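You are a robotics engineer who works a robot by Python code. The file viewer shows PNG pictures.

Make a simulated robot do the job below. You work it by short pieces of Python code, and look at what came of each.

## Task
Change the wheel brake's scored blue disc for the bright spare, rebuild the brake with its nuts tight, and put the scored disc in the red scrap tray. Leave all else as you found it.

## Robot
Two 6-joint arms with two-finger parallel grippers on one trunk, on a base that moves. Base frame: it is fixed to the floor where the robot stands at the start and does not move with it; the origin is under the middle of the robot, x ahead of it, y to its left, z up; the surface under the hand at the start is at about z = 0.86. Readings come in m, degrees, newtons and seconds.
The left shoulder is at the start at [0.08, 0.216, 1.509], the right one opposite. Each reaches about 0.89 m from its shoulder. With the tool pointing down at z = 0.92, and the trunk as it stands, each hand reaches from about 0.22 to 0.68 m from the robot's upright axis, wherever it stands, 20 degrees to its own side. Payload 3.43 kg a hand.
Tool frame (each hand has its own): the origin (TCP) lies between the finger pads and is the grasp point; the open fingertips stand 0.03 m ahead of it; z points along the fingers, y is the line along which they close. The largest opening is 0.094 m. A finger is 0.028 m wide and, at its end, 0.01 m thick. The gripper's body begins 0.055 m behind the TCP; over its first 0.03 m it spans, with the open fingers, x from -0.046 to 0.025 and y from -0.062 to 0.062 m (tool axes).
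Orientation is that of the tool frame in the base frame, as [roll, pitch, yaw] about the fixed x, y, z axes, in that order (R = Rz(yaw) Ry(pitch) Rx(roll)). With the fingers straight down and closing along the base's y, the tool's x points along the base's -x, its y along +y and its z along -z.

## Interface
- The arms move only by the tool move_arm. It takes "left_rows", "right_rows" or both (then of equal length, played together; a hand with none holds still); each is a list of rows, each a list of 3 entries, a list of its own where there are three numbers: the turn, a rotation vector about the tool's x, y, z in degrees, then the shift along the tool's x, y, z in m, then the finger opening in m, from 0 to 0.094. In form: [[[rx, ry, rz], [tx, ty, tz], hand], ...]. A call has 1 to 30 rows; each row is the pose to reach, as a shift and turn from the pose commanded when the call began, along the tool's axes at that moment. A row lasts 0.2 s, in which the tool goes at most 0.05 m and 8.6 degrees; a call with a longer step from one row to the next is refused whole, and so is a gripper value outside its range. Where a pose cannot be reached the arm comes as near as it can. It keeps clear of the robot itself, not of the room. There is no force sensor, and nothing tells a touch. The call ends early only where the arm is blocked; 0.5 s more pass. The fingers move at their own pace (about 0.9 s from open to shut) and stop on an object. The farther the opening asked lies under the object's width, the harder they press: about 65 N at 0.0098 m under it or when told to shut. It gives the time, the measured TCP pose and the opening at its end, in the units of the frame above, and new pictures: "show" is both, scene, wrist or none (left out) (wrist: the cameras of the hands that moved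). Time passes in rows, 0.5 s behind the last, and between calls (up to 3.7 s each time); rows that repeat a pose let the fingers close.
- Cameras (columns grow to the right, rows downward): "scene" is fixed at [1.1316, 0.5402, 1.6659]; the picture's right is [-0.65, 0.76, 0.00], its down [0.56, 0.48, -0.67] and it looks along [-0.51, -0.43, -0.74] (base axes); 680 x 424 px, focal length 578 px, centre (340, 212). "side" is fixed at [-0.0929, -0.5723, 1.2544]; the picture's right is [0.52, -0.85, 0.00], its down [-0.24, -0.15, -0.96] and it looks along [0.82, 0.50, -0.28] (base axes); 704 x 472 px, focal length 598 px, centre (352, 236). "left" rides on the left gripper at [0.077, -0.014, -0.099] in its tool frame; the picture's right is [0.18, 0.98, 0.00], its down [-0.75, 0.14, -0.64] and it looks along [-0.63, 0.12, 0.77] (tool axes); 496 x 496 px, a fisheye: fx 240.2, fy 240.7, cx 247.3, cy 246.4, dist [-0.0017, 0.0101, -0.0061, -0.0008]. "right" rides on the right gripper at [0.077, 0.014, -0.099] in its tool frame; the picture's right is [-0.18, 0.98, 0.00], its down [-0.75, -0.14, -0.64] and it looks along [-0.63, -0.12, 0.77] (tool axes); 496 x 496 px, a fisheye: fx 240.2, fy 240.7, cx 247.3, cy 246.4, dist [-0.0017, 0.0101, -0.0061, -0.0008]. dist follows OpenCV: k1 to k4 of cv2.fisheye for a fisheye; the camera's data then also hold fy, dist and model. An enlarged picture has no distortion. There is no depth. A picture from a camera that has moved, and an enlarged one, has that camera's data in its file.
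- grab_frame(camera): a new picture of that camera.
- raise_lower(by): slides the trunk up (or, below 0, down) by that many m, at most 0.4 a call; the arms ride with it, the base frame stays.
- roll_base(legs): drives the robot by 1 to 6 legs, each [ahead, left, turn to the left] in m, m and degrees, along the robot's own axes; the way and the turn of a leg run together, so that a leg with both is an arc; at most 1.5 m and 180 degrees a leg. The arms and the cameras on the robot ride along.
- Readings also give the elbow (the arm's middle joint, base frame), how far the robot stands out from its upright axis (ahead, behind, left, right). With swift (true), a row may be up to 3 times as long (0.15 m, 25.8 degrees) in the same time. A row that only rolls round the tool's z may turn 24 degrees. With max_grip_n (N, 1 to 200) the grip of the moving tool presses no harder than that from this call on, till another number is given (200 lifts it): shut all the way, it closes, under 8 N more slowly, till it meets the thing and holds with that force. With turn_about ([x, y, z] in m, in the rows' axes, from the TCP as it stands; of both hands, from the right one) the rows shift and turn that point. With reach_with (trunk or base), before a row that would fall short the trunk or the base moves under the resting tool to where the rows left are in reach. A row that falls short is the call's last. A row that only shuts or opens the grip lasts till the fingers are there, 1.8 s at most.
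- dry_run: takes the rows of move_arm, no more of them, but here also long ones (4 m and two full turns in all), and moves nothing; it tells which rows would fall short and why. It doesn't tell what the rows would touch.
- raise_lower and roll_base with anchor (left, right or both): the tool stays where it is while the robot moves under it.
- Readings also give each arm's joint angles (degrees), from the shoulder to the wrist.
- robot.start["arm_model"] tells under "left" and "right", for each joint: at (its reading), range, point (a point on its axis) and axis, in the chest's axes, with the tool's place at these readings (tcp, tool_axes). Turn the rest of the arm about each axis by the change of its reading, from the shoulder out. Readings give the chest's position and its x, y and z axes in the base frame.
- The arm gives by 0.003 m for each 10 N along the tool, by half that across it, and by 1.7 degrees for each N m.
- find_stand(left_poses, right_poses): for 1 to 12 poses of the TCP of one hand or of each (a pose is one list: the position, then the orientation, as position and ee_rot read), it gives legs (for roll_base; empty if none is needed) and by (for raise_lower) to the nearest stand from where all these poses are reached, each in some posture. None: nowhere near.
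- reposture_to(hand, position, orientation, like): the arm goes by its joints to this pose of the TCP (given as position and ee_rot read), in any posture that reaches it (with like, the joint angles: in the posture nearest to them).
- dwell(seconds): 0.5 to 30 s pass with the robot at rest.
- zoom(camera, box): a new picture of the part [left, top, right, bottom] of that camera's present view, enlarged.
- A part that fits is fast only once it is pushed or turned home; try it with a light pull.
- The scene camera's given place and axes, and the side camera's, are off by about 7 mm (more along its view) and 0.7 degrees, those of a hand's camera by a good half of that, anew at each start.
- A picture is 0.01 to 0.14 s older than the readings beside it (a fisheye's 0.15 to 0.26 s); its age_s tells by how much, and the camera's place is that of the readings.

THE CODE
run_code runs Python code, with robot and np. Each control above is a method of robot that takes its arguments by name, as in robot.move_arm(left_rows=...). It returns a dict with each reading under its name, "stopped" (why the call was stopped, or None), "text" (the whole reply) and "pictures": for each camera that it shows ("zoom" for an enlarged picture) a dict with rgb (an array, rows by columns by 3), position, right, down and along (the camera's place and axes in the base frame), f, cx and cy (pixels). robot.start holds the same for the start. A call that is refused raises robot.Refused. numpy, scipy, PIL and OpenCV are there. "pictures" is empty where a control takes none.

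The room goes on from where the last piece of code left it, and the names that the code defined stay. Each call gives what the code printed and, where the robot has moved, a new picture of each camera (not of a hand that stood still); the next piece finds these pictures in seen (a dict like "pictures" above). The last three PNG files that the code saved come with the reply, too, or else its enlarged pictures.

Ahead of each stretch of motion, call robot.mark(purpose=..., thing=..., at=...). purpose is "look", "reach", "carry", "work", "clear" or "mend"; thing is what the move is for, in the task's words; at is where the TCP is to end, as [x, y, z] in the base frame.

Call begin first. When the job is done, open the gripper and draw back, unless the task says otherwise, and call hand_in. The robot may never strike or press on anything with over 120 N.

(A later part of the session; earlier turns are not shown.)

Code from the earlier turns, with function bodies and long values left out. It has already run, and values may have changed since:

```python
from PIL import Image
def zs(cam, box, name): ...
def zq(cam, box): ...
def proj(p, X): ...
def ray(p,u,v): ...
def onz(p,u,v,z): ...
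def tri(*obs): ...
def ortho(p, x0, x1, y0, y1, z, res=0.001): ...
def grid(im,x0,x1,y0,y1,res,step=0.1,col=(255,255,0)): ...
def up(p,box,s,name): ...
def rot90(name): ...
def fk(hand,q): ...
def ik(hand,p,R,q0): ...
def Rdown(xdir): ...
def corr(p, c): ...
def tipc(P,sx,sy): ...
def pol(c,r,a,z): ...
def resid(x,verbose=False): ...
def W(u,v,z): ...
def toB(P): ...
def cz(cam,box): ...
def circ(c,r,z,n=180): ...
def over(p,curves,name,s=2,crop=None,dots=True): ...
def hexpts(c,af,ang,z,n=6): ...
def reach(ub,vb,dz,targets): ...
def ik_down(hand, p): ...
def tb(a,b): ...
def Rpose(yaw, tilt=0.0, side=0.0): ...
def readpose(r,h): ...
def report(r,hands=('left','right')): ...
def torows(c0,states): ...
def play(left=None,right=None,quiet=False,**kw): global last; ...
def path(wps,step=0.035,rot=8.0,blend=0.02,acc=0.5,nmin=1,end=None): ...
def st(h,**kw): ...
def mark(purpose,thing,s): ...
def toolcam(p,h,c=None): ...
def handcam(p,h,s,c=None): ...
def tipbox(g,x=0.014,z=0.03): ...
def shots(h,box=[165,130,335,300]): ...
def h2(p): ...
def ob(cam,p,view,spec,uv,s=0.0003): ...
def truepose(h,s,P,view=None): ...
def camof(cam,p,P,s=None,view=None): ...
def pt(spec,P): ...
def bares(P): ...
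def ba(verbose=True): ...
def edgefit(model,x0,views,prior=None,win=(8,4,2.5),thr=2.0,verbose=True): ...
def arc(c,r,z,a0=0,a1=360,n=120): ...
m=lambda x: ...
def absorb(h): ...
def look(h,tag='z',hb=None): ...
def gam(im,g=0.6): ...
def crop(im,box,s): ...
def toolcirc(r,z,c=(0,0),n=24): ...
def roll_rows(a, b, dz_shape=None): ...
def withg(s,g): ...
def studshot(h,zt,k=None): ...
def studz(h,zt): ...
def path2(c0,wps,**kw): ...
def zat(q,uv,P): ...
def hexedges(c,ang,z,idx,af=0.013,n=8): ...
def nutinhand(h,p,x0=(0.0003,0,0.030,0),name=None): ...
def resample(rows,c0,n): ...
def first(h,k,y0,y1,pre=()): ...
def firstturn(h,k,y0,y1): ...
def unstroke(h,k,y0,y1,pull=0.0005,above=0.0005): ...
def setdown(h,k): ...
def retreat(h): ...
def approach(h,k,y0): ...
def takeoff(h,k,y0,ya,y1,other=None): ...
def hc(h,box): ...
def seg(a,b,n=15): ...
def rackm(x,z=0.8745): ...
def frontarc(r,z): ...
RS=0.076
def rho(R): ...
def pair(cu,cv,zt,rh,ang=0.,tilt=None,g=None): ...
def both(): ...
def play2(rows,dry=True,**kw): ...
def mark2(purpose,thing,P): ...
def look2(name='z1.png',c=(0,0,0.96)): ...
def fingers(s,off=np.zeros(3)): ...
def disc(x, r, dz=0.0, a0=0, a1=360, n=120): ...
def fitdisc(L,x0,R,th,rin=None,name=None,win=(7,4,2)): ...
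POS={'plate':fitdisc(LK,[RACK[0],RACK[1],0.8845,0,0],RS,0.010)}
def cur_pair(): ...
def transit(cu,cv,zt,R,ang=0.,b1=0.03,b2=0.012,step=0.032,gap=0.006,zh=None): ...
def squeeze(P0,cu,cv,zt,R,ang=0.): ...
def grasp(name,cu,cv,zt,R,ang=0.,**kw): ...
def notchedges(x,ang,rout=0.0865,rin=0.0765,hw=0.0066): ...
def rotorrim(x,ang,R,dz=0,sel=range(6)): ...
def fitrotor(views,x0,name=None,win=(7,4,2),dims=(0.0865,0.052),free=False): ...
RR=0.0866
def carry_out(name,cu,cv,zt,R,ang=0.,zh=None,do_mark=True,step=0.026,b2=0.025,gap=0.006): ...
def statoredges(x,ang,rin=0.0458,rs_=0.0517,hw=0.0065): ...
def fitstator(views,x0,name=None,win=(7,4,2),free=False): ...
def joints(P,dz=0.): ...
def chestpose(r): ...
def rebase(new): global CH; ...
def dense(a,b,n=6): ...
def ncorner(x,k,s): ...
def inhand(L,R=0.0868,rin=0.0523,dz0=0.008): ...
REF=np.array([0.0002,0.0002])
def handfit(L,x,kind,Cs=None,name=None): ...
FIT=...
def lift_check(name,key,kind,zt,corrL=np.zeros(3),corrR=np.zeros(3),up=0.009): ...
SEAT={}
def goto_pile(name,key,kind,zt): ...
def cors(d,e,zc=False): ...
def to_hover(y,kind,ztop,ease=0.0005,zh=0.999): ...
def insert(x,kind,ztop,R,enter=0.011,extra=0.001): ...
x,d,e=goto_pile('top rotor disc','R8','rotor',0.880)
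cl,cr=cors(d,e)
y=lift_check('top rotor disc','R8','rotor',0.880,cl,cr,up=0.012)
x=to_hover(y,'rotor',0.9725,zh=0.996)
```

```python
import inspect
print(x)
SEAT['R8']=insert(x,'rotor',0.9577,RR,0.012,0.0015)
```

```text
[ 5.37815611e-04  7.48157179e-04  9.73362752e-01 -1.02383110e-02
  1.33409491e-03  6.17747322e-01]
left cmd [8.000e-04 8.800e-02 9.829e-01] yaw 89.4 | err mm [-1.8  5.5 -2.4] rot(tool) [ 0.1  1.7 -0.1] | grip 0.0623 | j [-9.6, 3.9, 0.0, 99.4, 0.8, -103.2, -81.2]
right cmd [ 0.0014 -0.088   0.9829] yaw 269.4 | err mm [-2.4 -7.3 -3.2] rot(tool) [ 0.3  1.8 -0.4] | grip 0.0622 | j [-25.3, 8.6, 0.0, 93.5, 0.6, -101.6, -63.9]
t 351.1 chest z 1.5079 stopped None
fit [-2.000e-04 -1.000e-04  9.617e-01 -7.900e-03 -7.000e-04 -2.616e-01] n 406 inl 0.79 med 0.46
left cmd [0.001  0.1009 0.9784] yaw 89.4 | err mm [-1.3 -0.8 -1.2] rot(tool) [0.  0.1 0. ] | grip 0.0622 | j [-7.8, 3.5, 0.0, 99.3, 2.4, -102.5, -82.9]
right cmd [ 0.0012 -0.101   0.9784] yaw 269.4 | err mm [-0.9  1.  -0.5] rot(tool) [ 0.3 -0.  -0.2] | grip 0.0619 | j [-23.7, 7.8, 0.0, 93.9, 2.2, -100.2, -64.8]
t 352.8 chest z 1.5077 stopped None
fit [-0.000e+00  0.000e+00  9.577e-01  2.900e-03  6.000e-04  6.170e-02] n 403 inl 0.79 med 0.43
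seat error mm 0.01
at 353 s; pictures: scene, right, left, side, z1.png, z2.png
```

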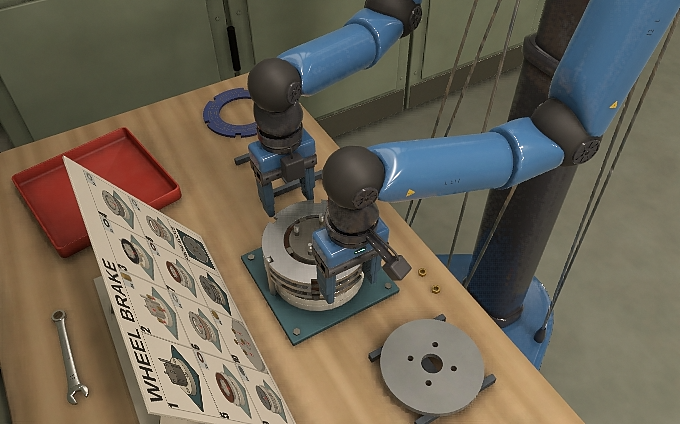

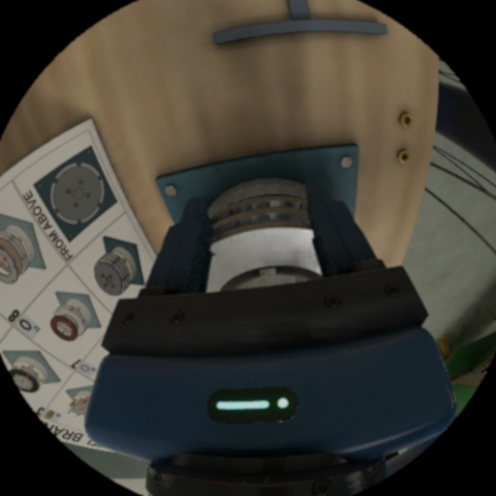

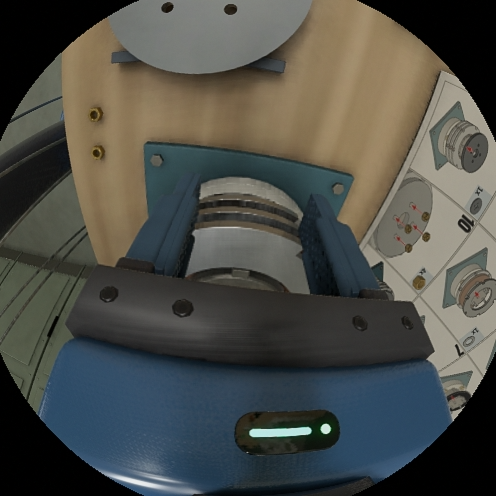

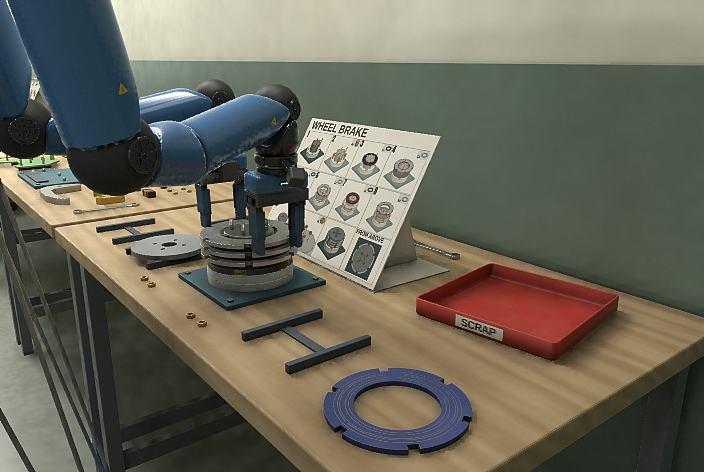

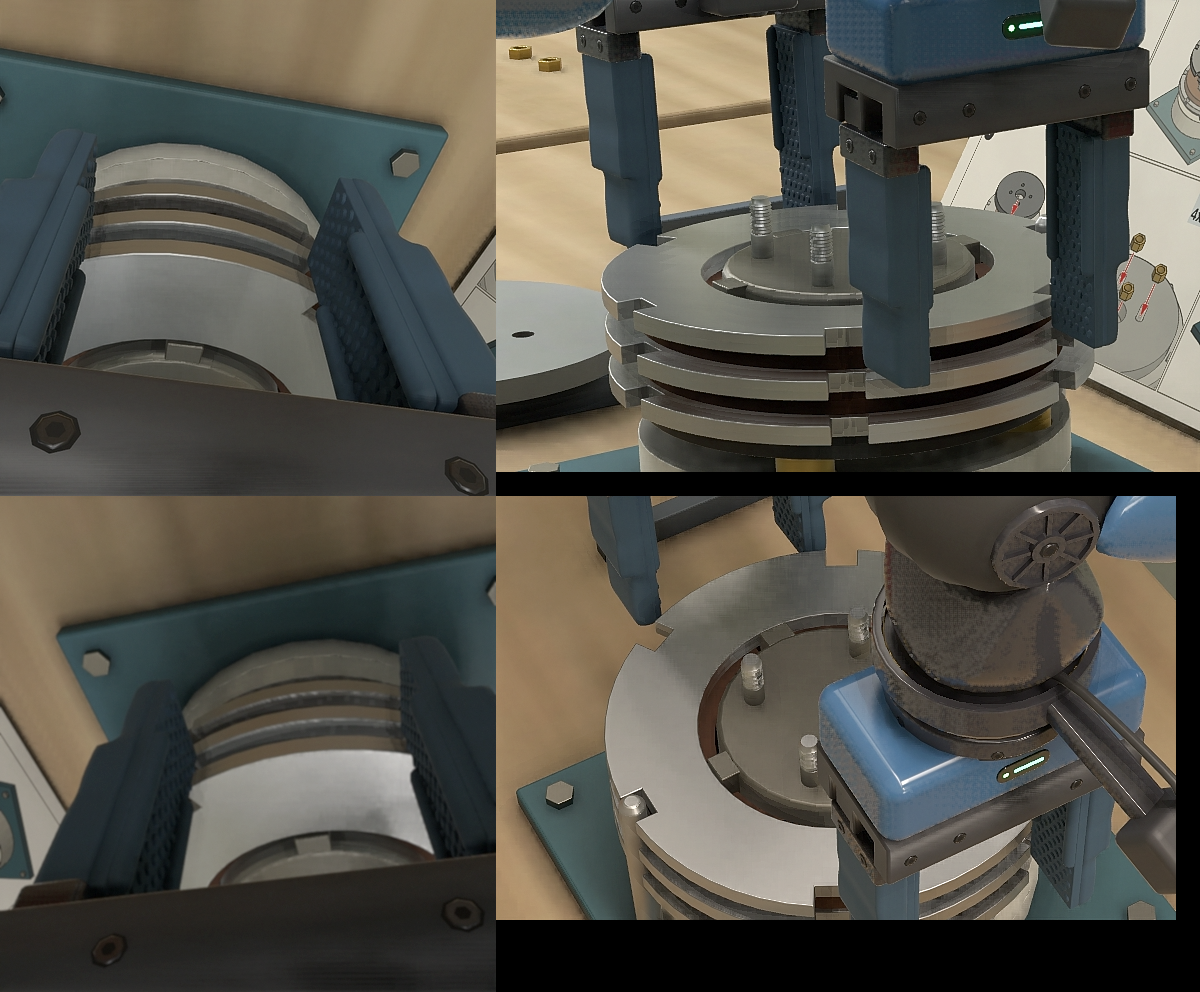

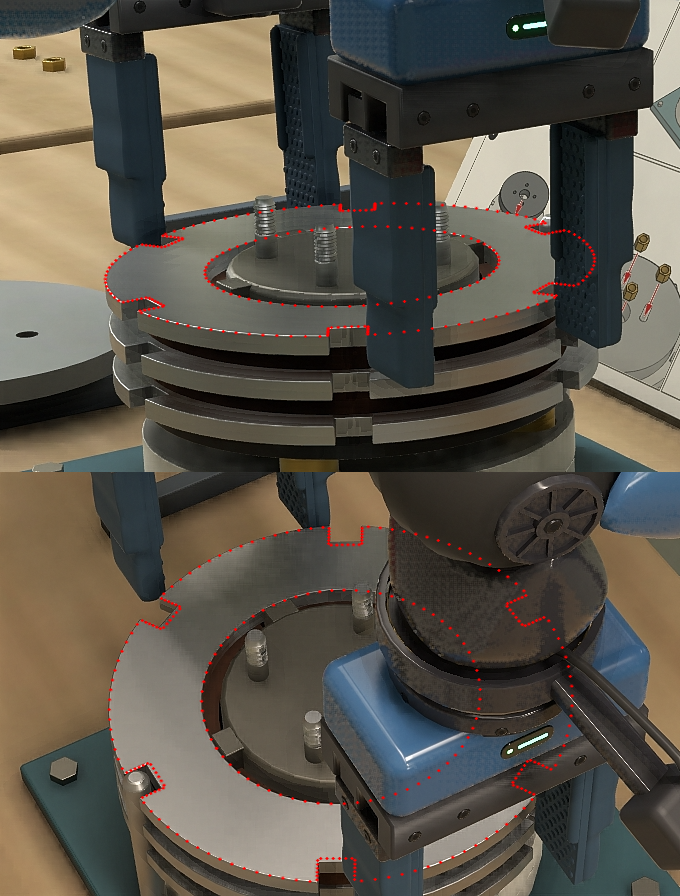

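```python
def plateedges(x,view,holes=True):
    a=[disc(x,0.076),disc(x,0.016,n=40)]
    if view=='side': a.append(disc(x,0.076,-0.0099,170,310,50))
    for k in range(4):
        an=np.radians(45+90*k+x[5]); p=np.array(x,float).copy(); d=0.032*np.array([np.cos(an),np.sin(an)]); p[:2]+=d; p[2]+=d@x[3:5]
        a.append(disc(p,0.0046,0,0,360,24))
    return np.vstack(a)
def fitplate(views,x0,name=None,win=(7,4,2)):
    x0=list(x0)+[0]*(6-len(x0))
    def m(x): return [plateedges(x,'side'),plateedges(x,'scene')]
    x=edgefit(m,x0,views,prior=[0.004,0.004,0.004,0.03,0.03,3],win=win)
    if name: Image.fromarray(np.vstack([over(v,[e[:,0]],None,s=1)[:,:680] for v,e in zip(views,m(x))])).save(name)
    return x
FIT['plate']=lambda L,x0,**k: fitplate([L['side'],L['scene']],x0,**k)
print(FIT, POS['plate'])
p=POS['plate']
L=look2(c=(p[0],p[1],p[2])); xp=FIT['plate'](L,p,name='z2.png')
```

```text
{'rotor': <function <lambda> at 0x7f80a4106520>, 'stator': <function <lambda> at 0x7f80a4106840>, 'plate': <function <lambda> at 0x7f80a414e2a0>} [-5.89190272e-02  2.41403186e-01  8.83996291e-01 -5.07108906e-04
  7.61452246e-05]
fit [-5.900e-02  2.416e-01  8.840e-01 -5.000e-04  8.000e-04 -3.011e-01] n 552 inl 0.95 med 0.25
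at 353 s; pictures: z1.png, z2.png
```

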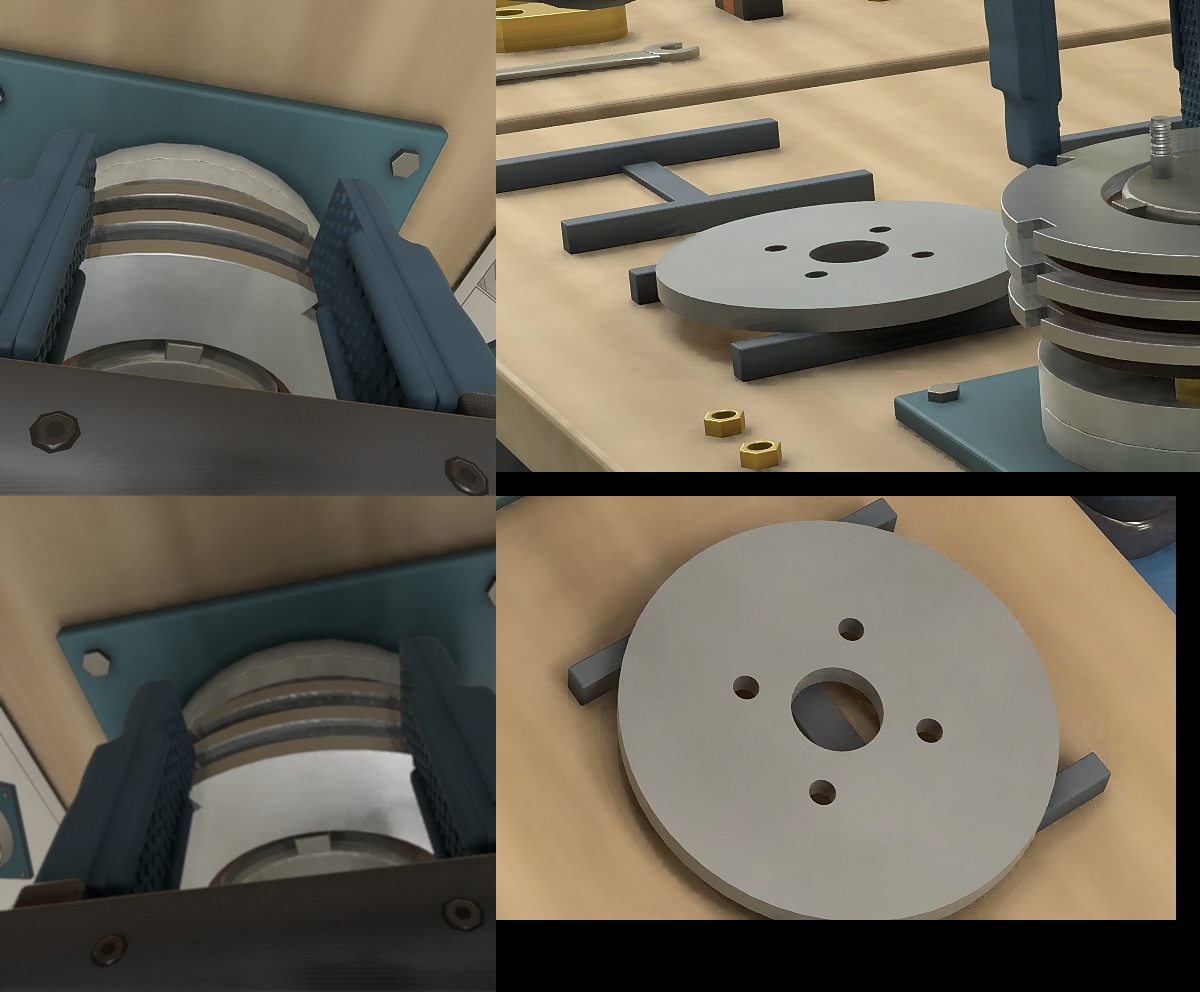

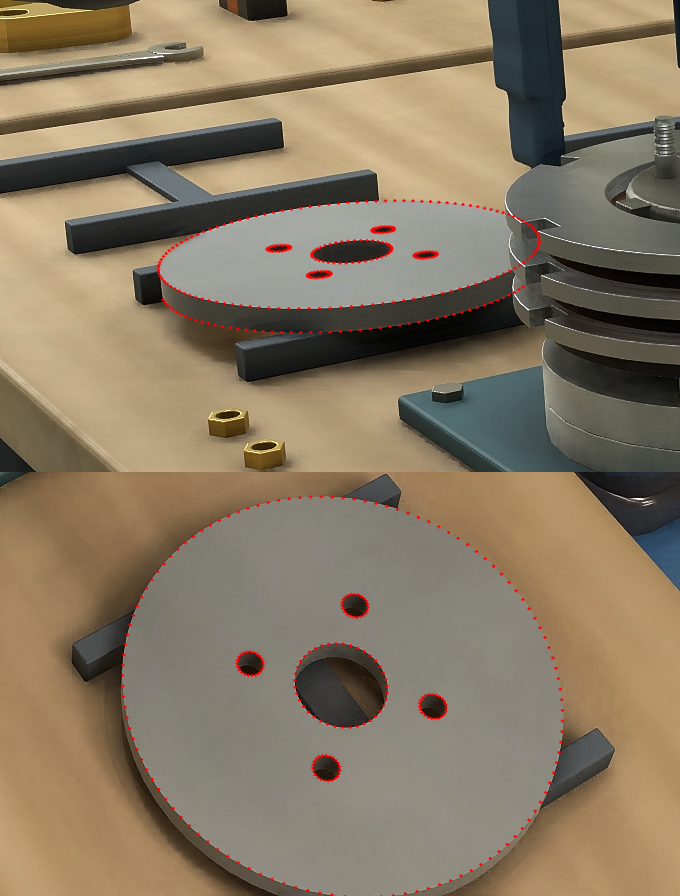

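```python
POS['plate']=xp
x,d,e=goto_pile('back plate','plate','plate',0.8750)
print(e)
```

```text
left cmd [-0.0585  0.331   0.9044] yaw 89.7 | err mm [-0.9 -2.  -0.5] rot(tool) [0.  0.2 0.4] | grip 0.0622 | j [29.5, 1.5, 0.0, 88.3, 2.0, -91.0, -120.7]
right cmd [-0.0595  0.1521  0.9044] yaw 269.7 | err mm [-0.6 -0.7  1.4] rot(tool) [ 0.3 -0.  -0.1] | grip 0.0619 | j [-53.1, 30.9, 0.0, 46.4, 1.1, -75.1, -36.6]
t 356.4 chest z 1.5077 stopped None
fit [-5.900e-02  2.415e-01  8.840e-01  1.000e-04  2.000e-04 -2.857e-01] n 468 inl 0.93 med 0.25
seen shift mm {'left': array([ 1.5 , -0.72, -1.27]), 'right': array([ 1.13, -0.26, -1.95])}
pair [-0.059   0.2416  0.875   0.0742 -0.3011]
{'left': array([-0.00089293, -0.00201153, -0.00046078]), 'right': array([-0.00064141, -0.00071449,  0.00143922])}
at 356 s; pictures: scene, right, left, side, z1.png, z2.png
```

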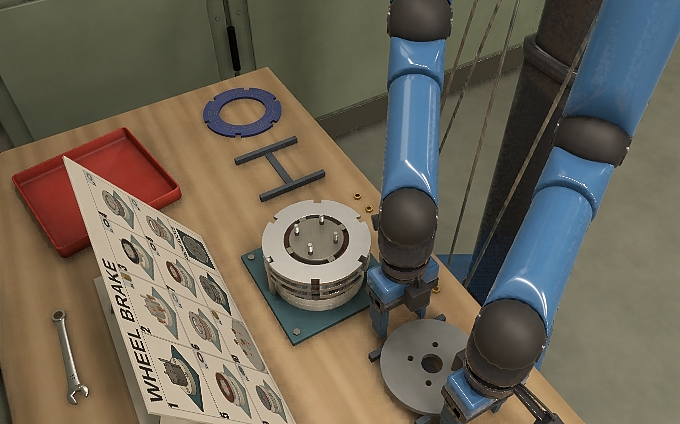

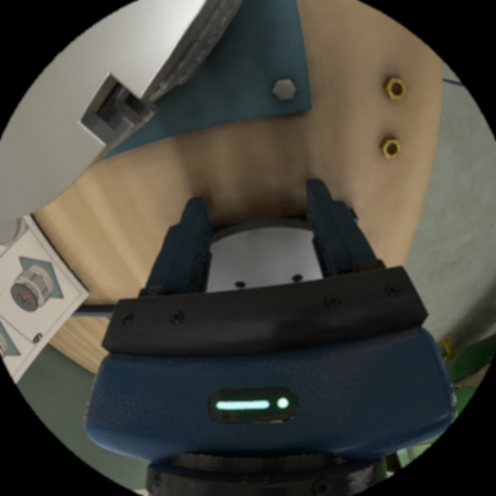

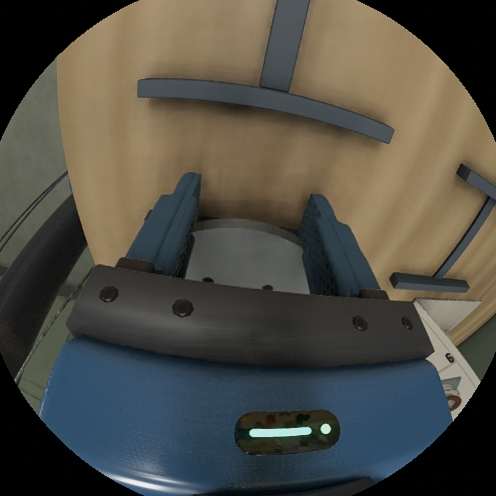

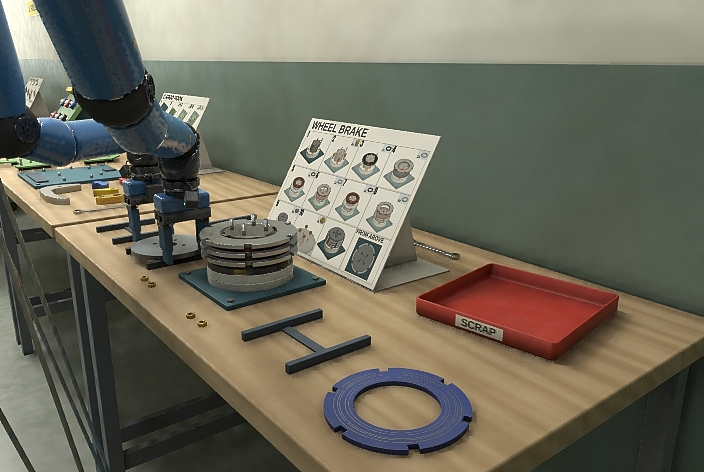

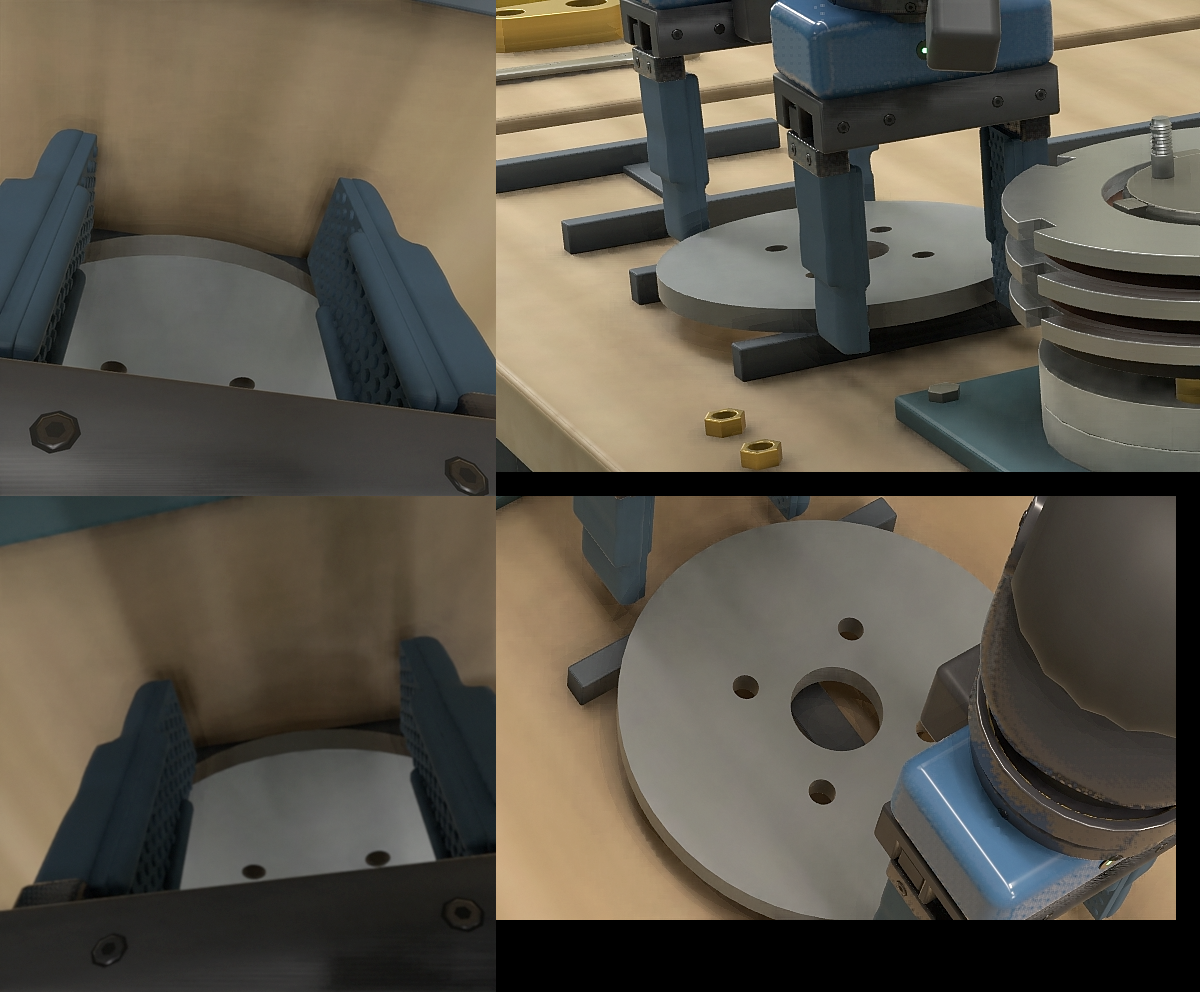

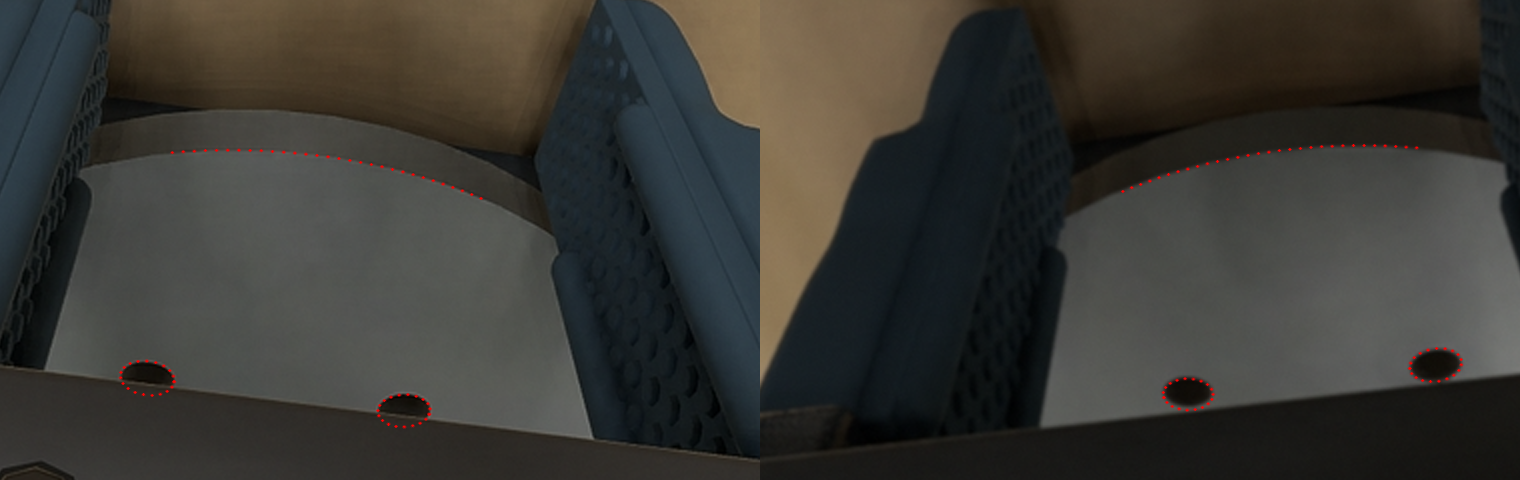

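```python
cl,cr=cors(d,e,zc=True)
y=lift_check('back plate','plate','plate',0.8750,cl,cr,up=0.012)
```

```text
corrections mm [[1.3, 0.0, -0.4], [1.0, 0.0, -1.7]]
left cmd [-0.0573  0.3175  0.904 ] yaw 89.7 | err mm [-0.3  7.2  1.7] rot(tool) [-0.1  1.9  0.6] | grip 0.0624 | j [27.8, 0.8, 0.0, 89.4, 0.6, -90.4, -119.1]
right cmd [-0.0583  0.1655  0.9027] yaw 269.7 | err mm [-0.9 -8.8  0.7] rot(tool) [0.4 1.7 0.1] | grip 0.0625 | j [-53.7, 34.4, 0.0, 39.6, 0.2, -73.2, -35.5]
t 357.7 chest z 1.5082 stopped None
left cmd [-0.0573  0.3175  0.916 ] yaw 89.7 | err mm [-1.3  6.1 -1.7] rot(tool) [0.  1.6 0.7] | grip 0.0625 | j [27.8, 0.4, 0.0, 91.6, 0.7, -92.3, -119.2]
right cmd [-0.0583  0.1655  0.9147] yaw 269.7 | err mm [-2.1 -8.3 -3.9] rot(tool) [0.2 1.9 0.2] | grip 0.0625 | j [-53.7, 33.2, 0.0, 43.3, 0.3, -75.7, -35.4]
t 358.8 chest z 1.5084 stopped None
fit [-0.0593  0.2414  0.8924 -0.0021  0.0226 -0.5187] n 444 inl 0.93 med 0.25
rise mm 8.4 slopes [-0.0021  0.0226] pair [-0.0578  0.2415  0.886   0.0607 -0.2857]
at 359 s; pictures: scene, right, left, side, z1.png, z2.png
```

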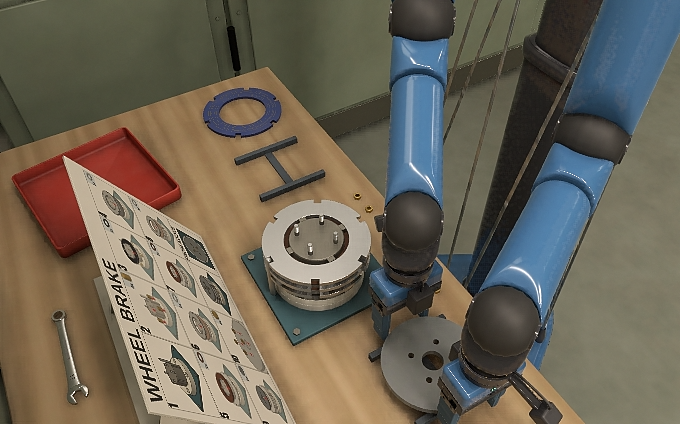

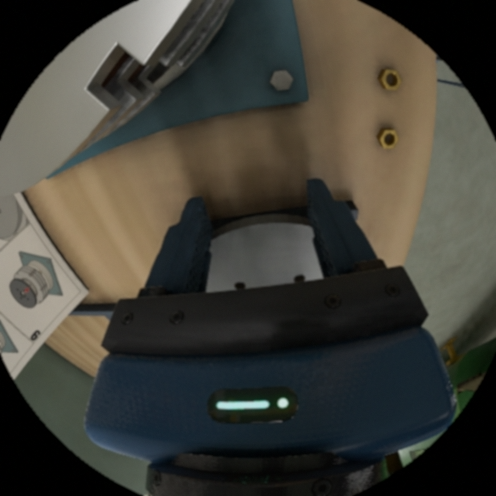

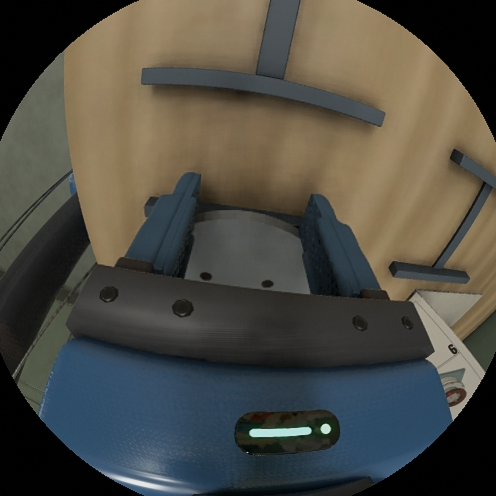

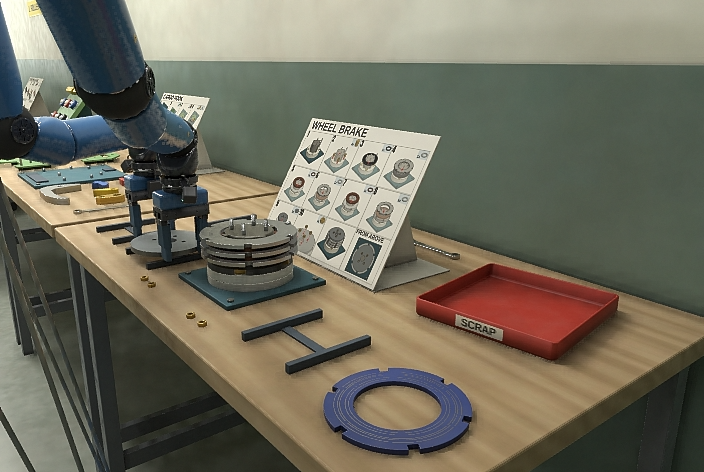

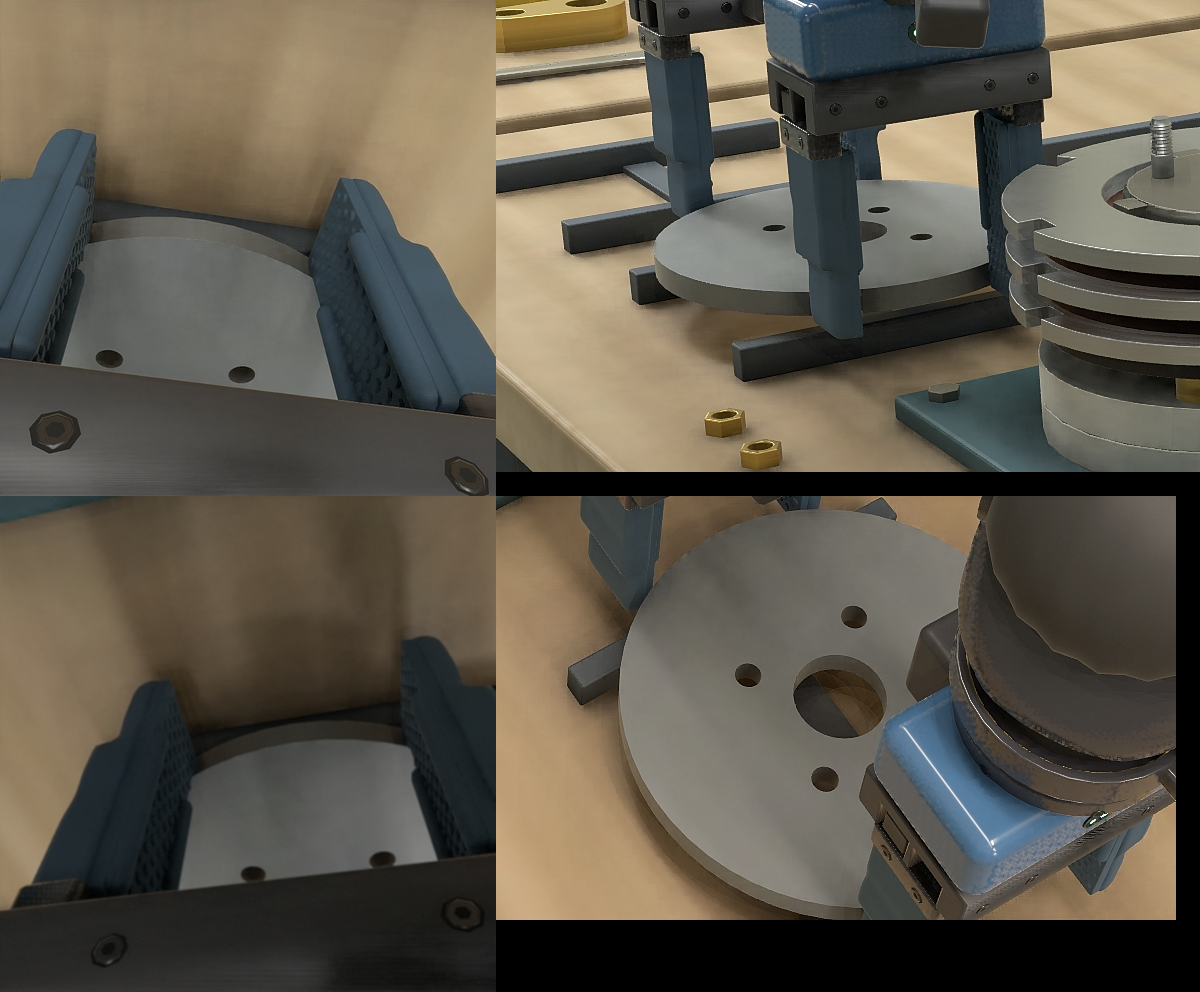

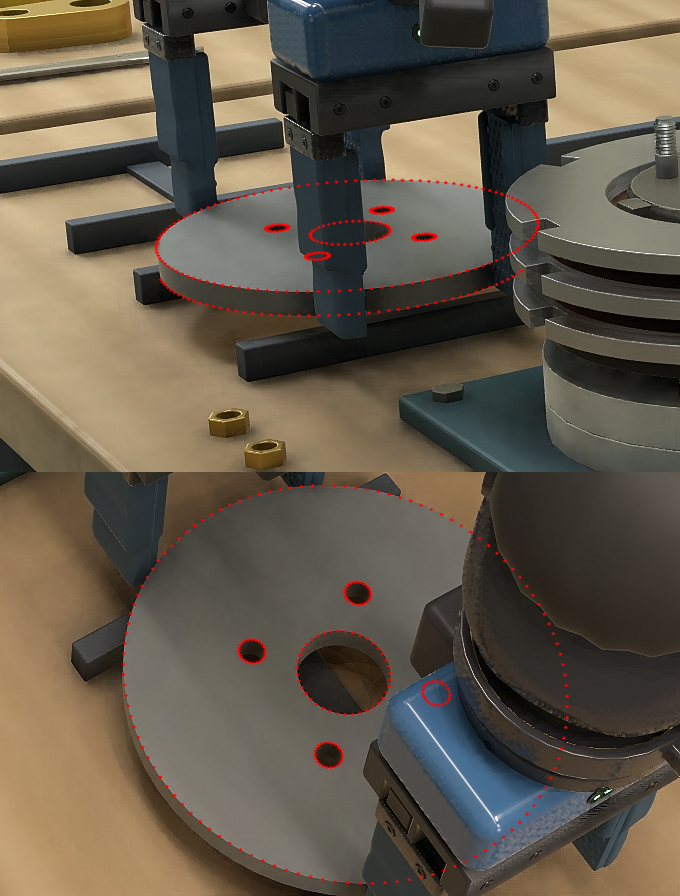

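```python
u,v,z,rh,a=cur_pair(); rh+=0.0005; dzt=y[2]-z-0.0005
P=both(); cor=P-pair(u,v,z,rh-0.0005,a); cor2=cor.copy(); cor2[2]=-0.0002; cor2[9]=0.0002
tu,tv,ta=0.0012-(y[0]-u)*0.3,0.0006-(y[1]-v)*0.3,a-y[5]
zh=0.998; ztop=0.9965
rows=path2(P,[pair(u,v,zh-0.002,rh,a)+cor2,pair(tu,tv,zh,rh,ta)+cor2,pair(tu,tv,ztop-dzt,rh,ta)+cor2],blend=[0.025,0.005],step=0.022,acc=0.25,end=0.25)
r=play2(rows)
L=look2(c=(0,0,0.98)); x=FIT['plate'](L,[0,0,ztop,0,0.005,0],win=(10,6,4,2),name='z2.png'); print('pair',np.round(cur_pair(),4))
```

```text
left cmd [0.0015 0.0771 1.0197] yaw 90.2 | err mm [-1.3  5.6 -2.2] rot(tool) [0.3 1.7 0.5] | grip 0.0627 | j [-11.1, 5.3, 0.0, 104.3, 0.9, -109.7, -79.2]
right cmd [ 0.0018 -0.0758  1.0201] yaw 270.2 | err mm [-0.4 -7.1 -3.6] rot(tool) [0.1 1.7 0.1] | grip 0.0626 | j [-26.6, 10.4, 0.0, 97.6, 0.7, -107.5, -62.8]
t 363.2 chest z 1.5084 stopped None
fit [ 6.000e-04  6.000e-04  9.967e-01 -1.020e-02 -1.230e-02  2.109e-01] n 418 inl 0.89 med 0.24
pair [1.600e-03 6.000e-04 9.906e-01 6.120e-02 2.331e-01]
at 363 s; pictures: scene, right, left, side, z1.png, z2.png
```

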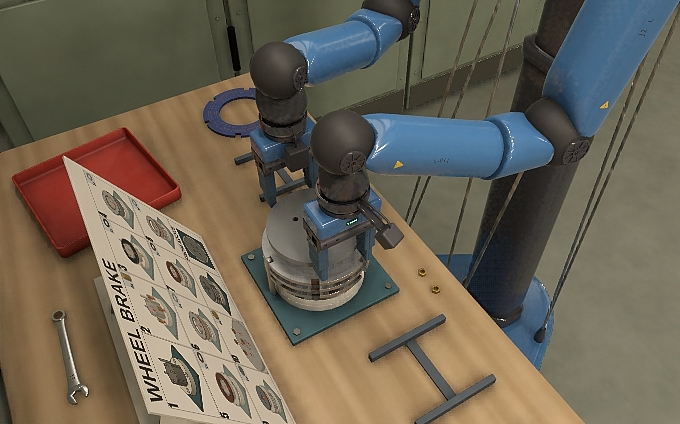

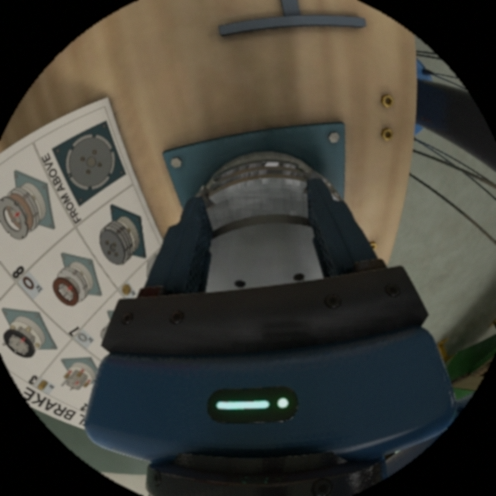

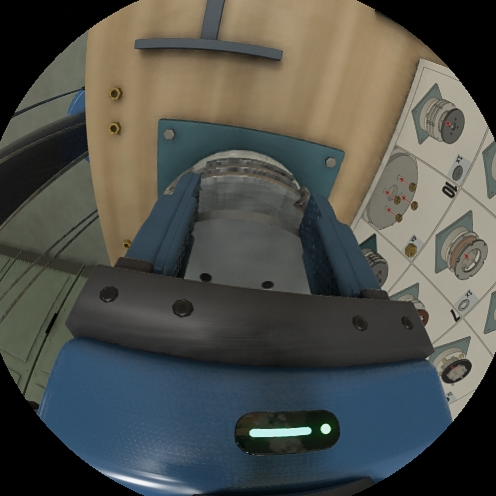

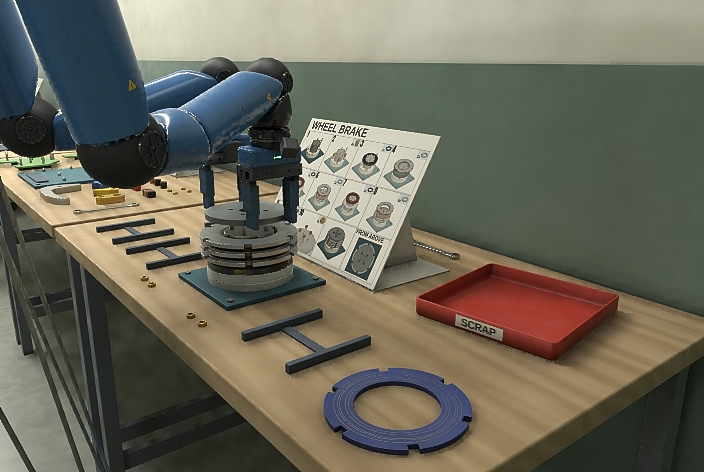

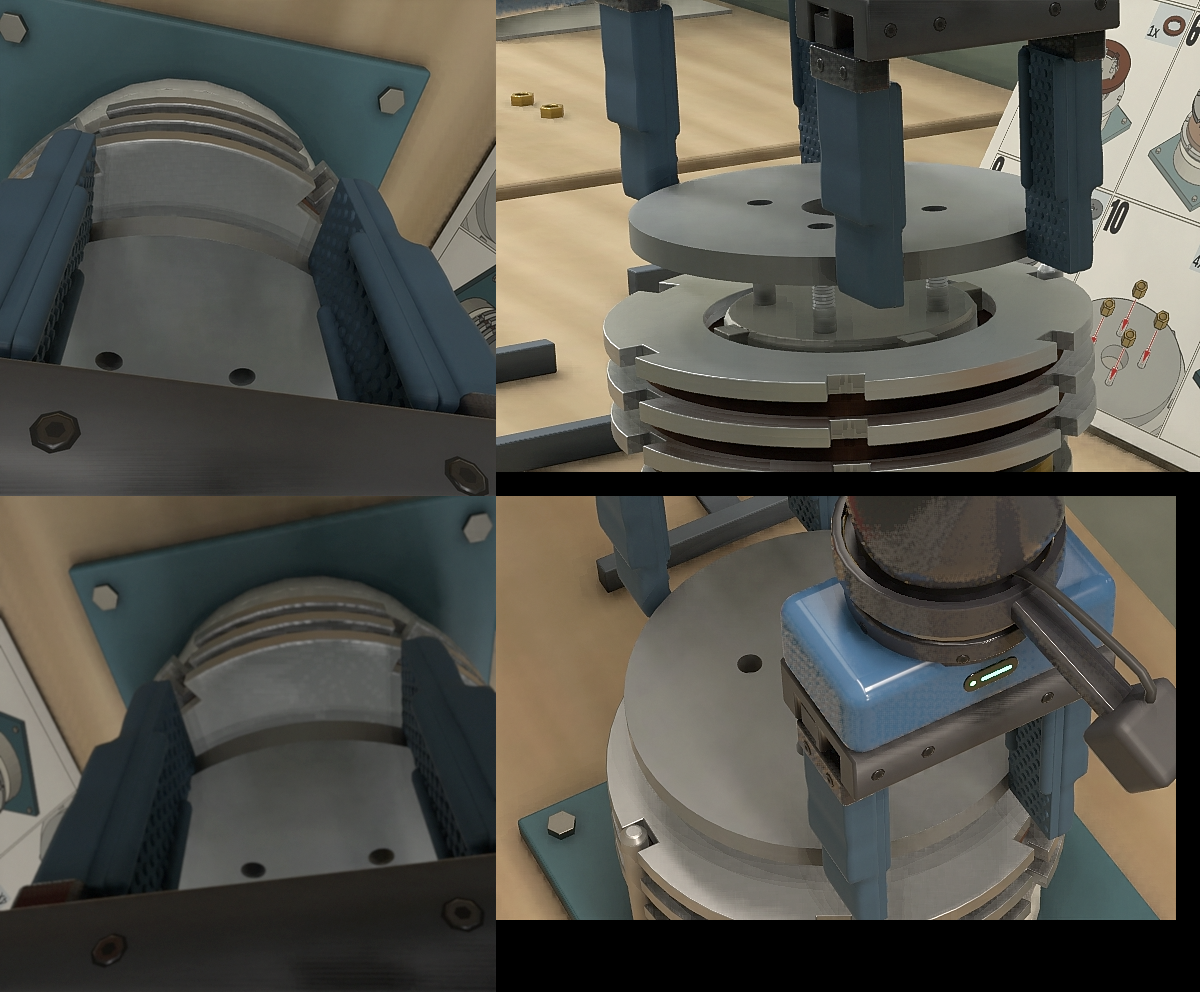

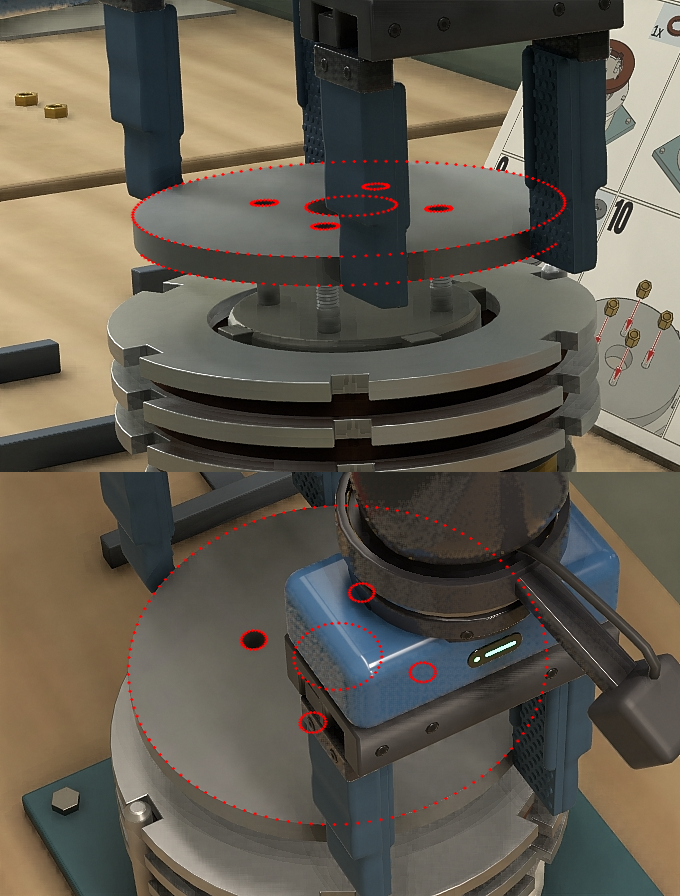

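```python
SEAT['plate']=insert(x,'plate',0.9696,RS,0.014,0.0012)
```

```text
left cmd [0.0013 0.0767 1.0057] yaw 90.1 | err mm [-2.   5.7 -2.9] rot(tool) [0.3 1.6 0.2] | grip 0.0628 | j [-11.2, 4.7, 0.0, 102.4, 1.0, -107.1, -79.1]
right cmd [ 0.0011 -0.0762  1.0061] yaw 270.1 | err mm [-2.6 -7.9 -3.1] rot(tool) [0.1 1.7 0. ] | grip 0.0626 | j [-26.5, 9.9, 0.0, 95.8, 0.7, -105.2, -62.9]
t 364.8 chest z 1.5077 stopped None
fit [-1.000e-04 -2.000e-04  9.826e-01 -9.700e-03 -1.660e-02  3.401e-01] n 416 inl 0.83 med 0.26
left cmd [0.0013 0.0897 0.9925] yaw 90.1 | err mm [-1.  -0.8  0.2] rot(tool) [-0.   0.  -0.1] | grip 0.0617 | j [-9.3, 4.1, 0.0, 101.2, 2.5, -104.8, -80.3]
right cmd [ 0.0011 -0.0892  0.9929] yaw 270.1 | err mm [ 0.1 -0.4  0.2] rot(tool) [ 0.3 -0.1 -0.1] | grip 0.0619 | j [-25.0, 8.9, 0.0, 95.2, 2.4, -102.6, -64.1]
t 366.8 chest z 1.509 stopped None
fit [ 4.000e-04  5.000e-04  9.696e-01  2.000e-03 -1.300e-03  1.950e-02] n 427 inl 0.83 med 0.26
seat error mm -0.04
at 367 s; pictures: scene, right, left, side, z1.png, z2.png
```

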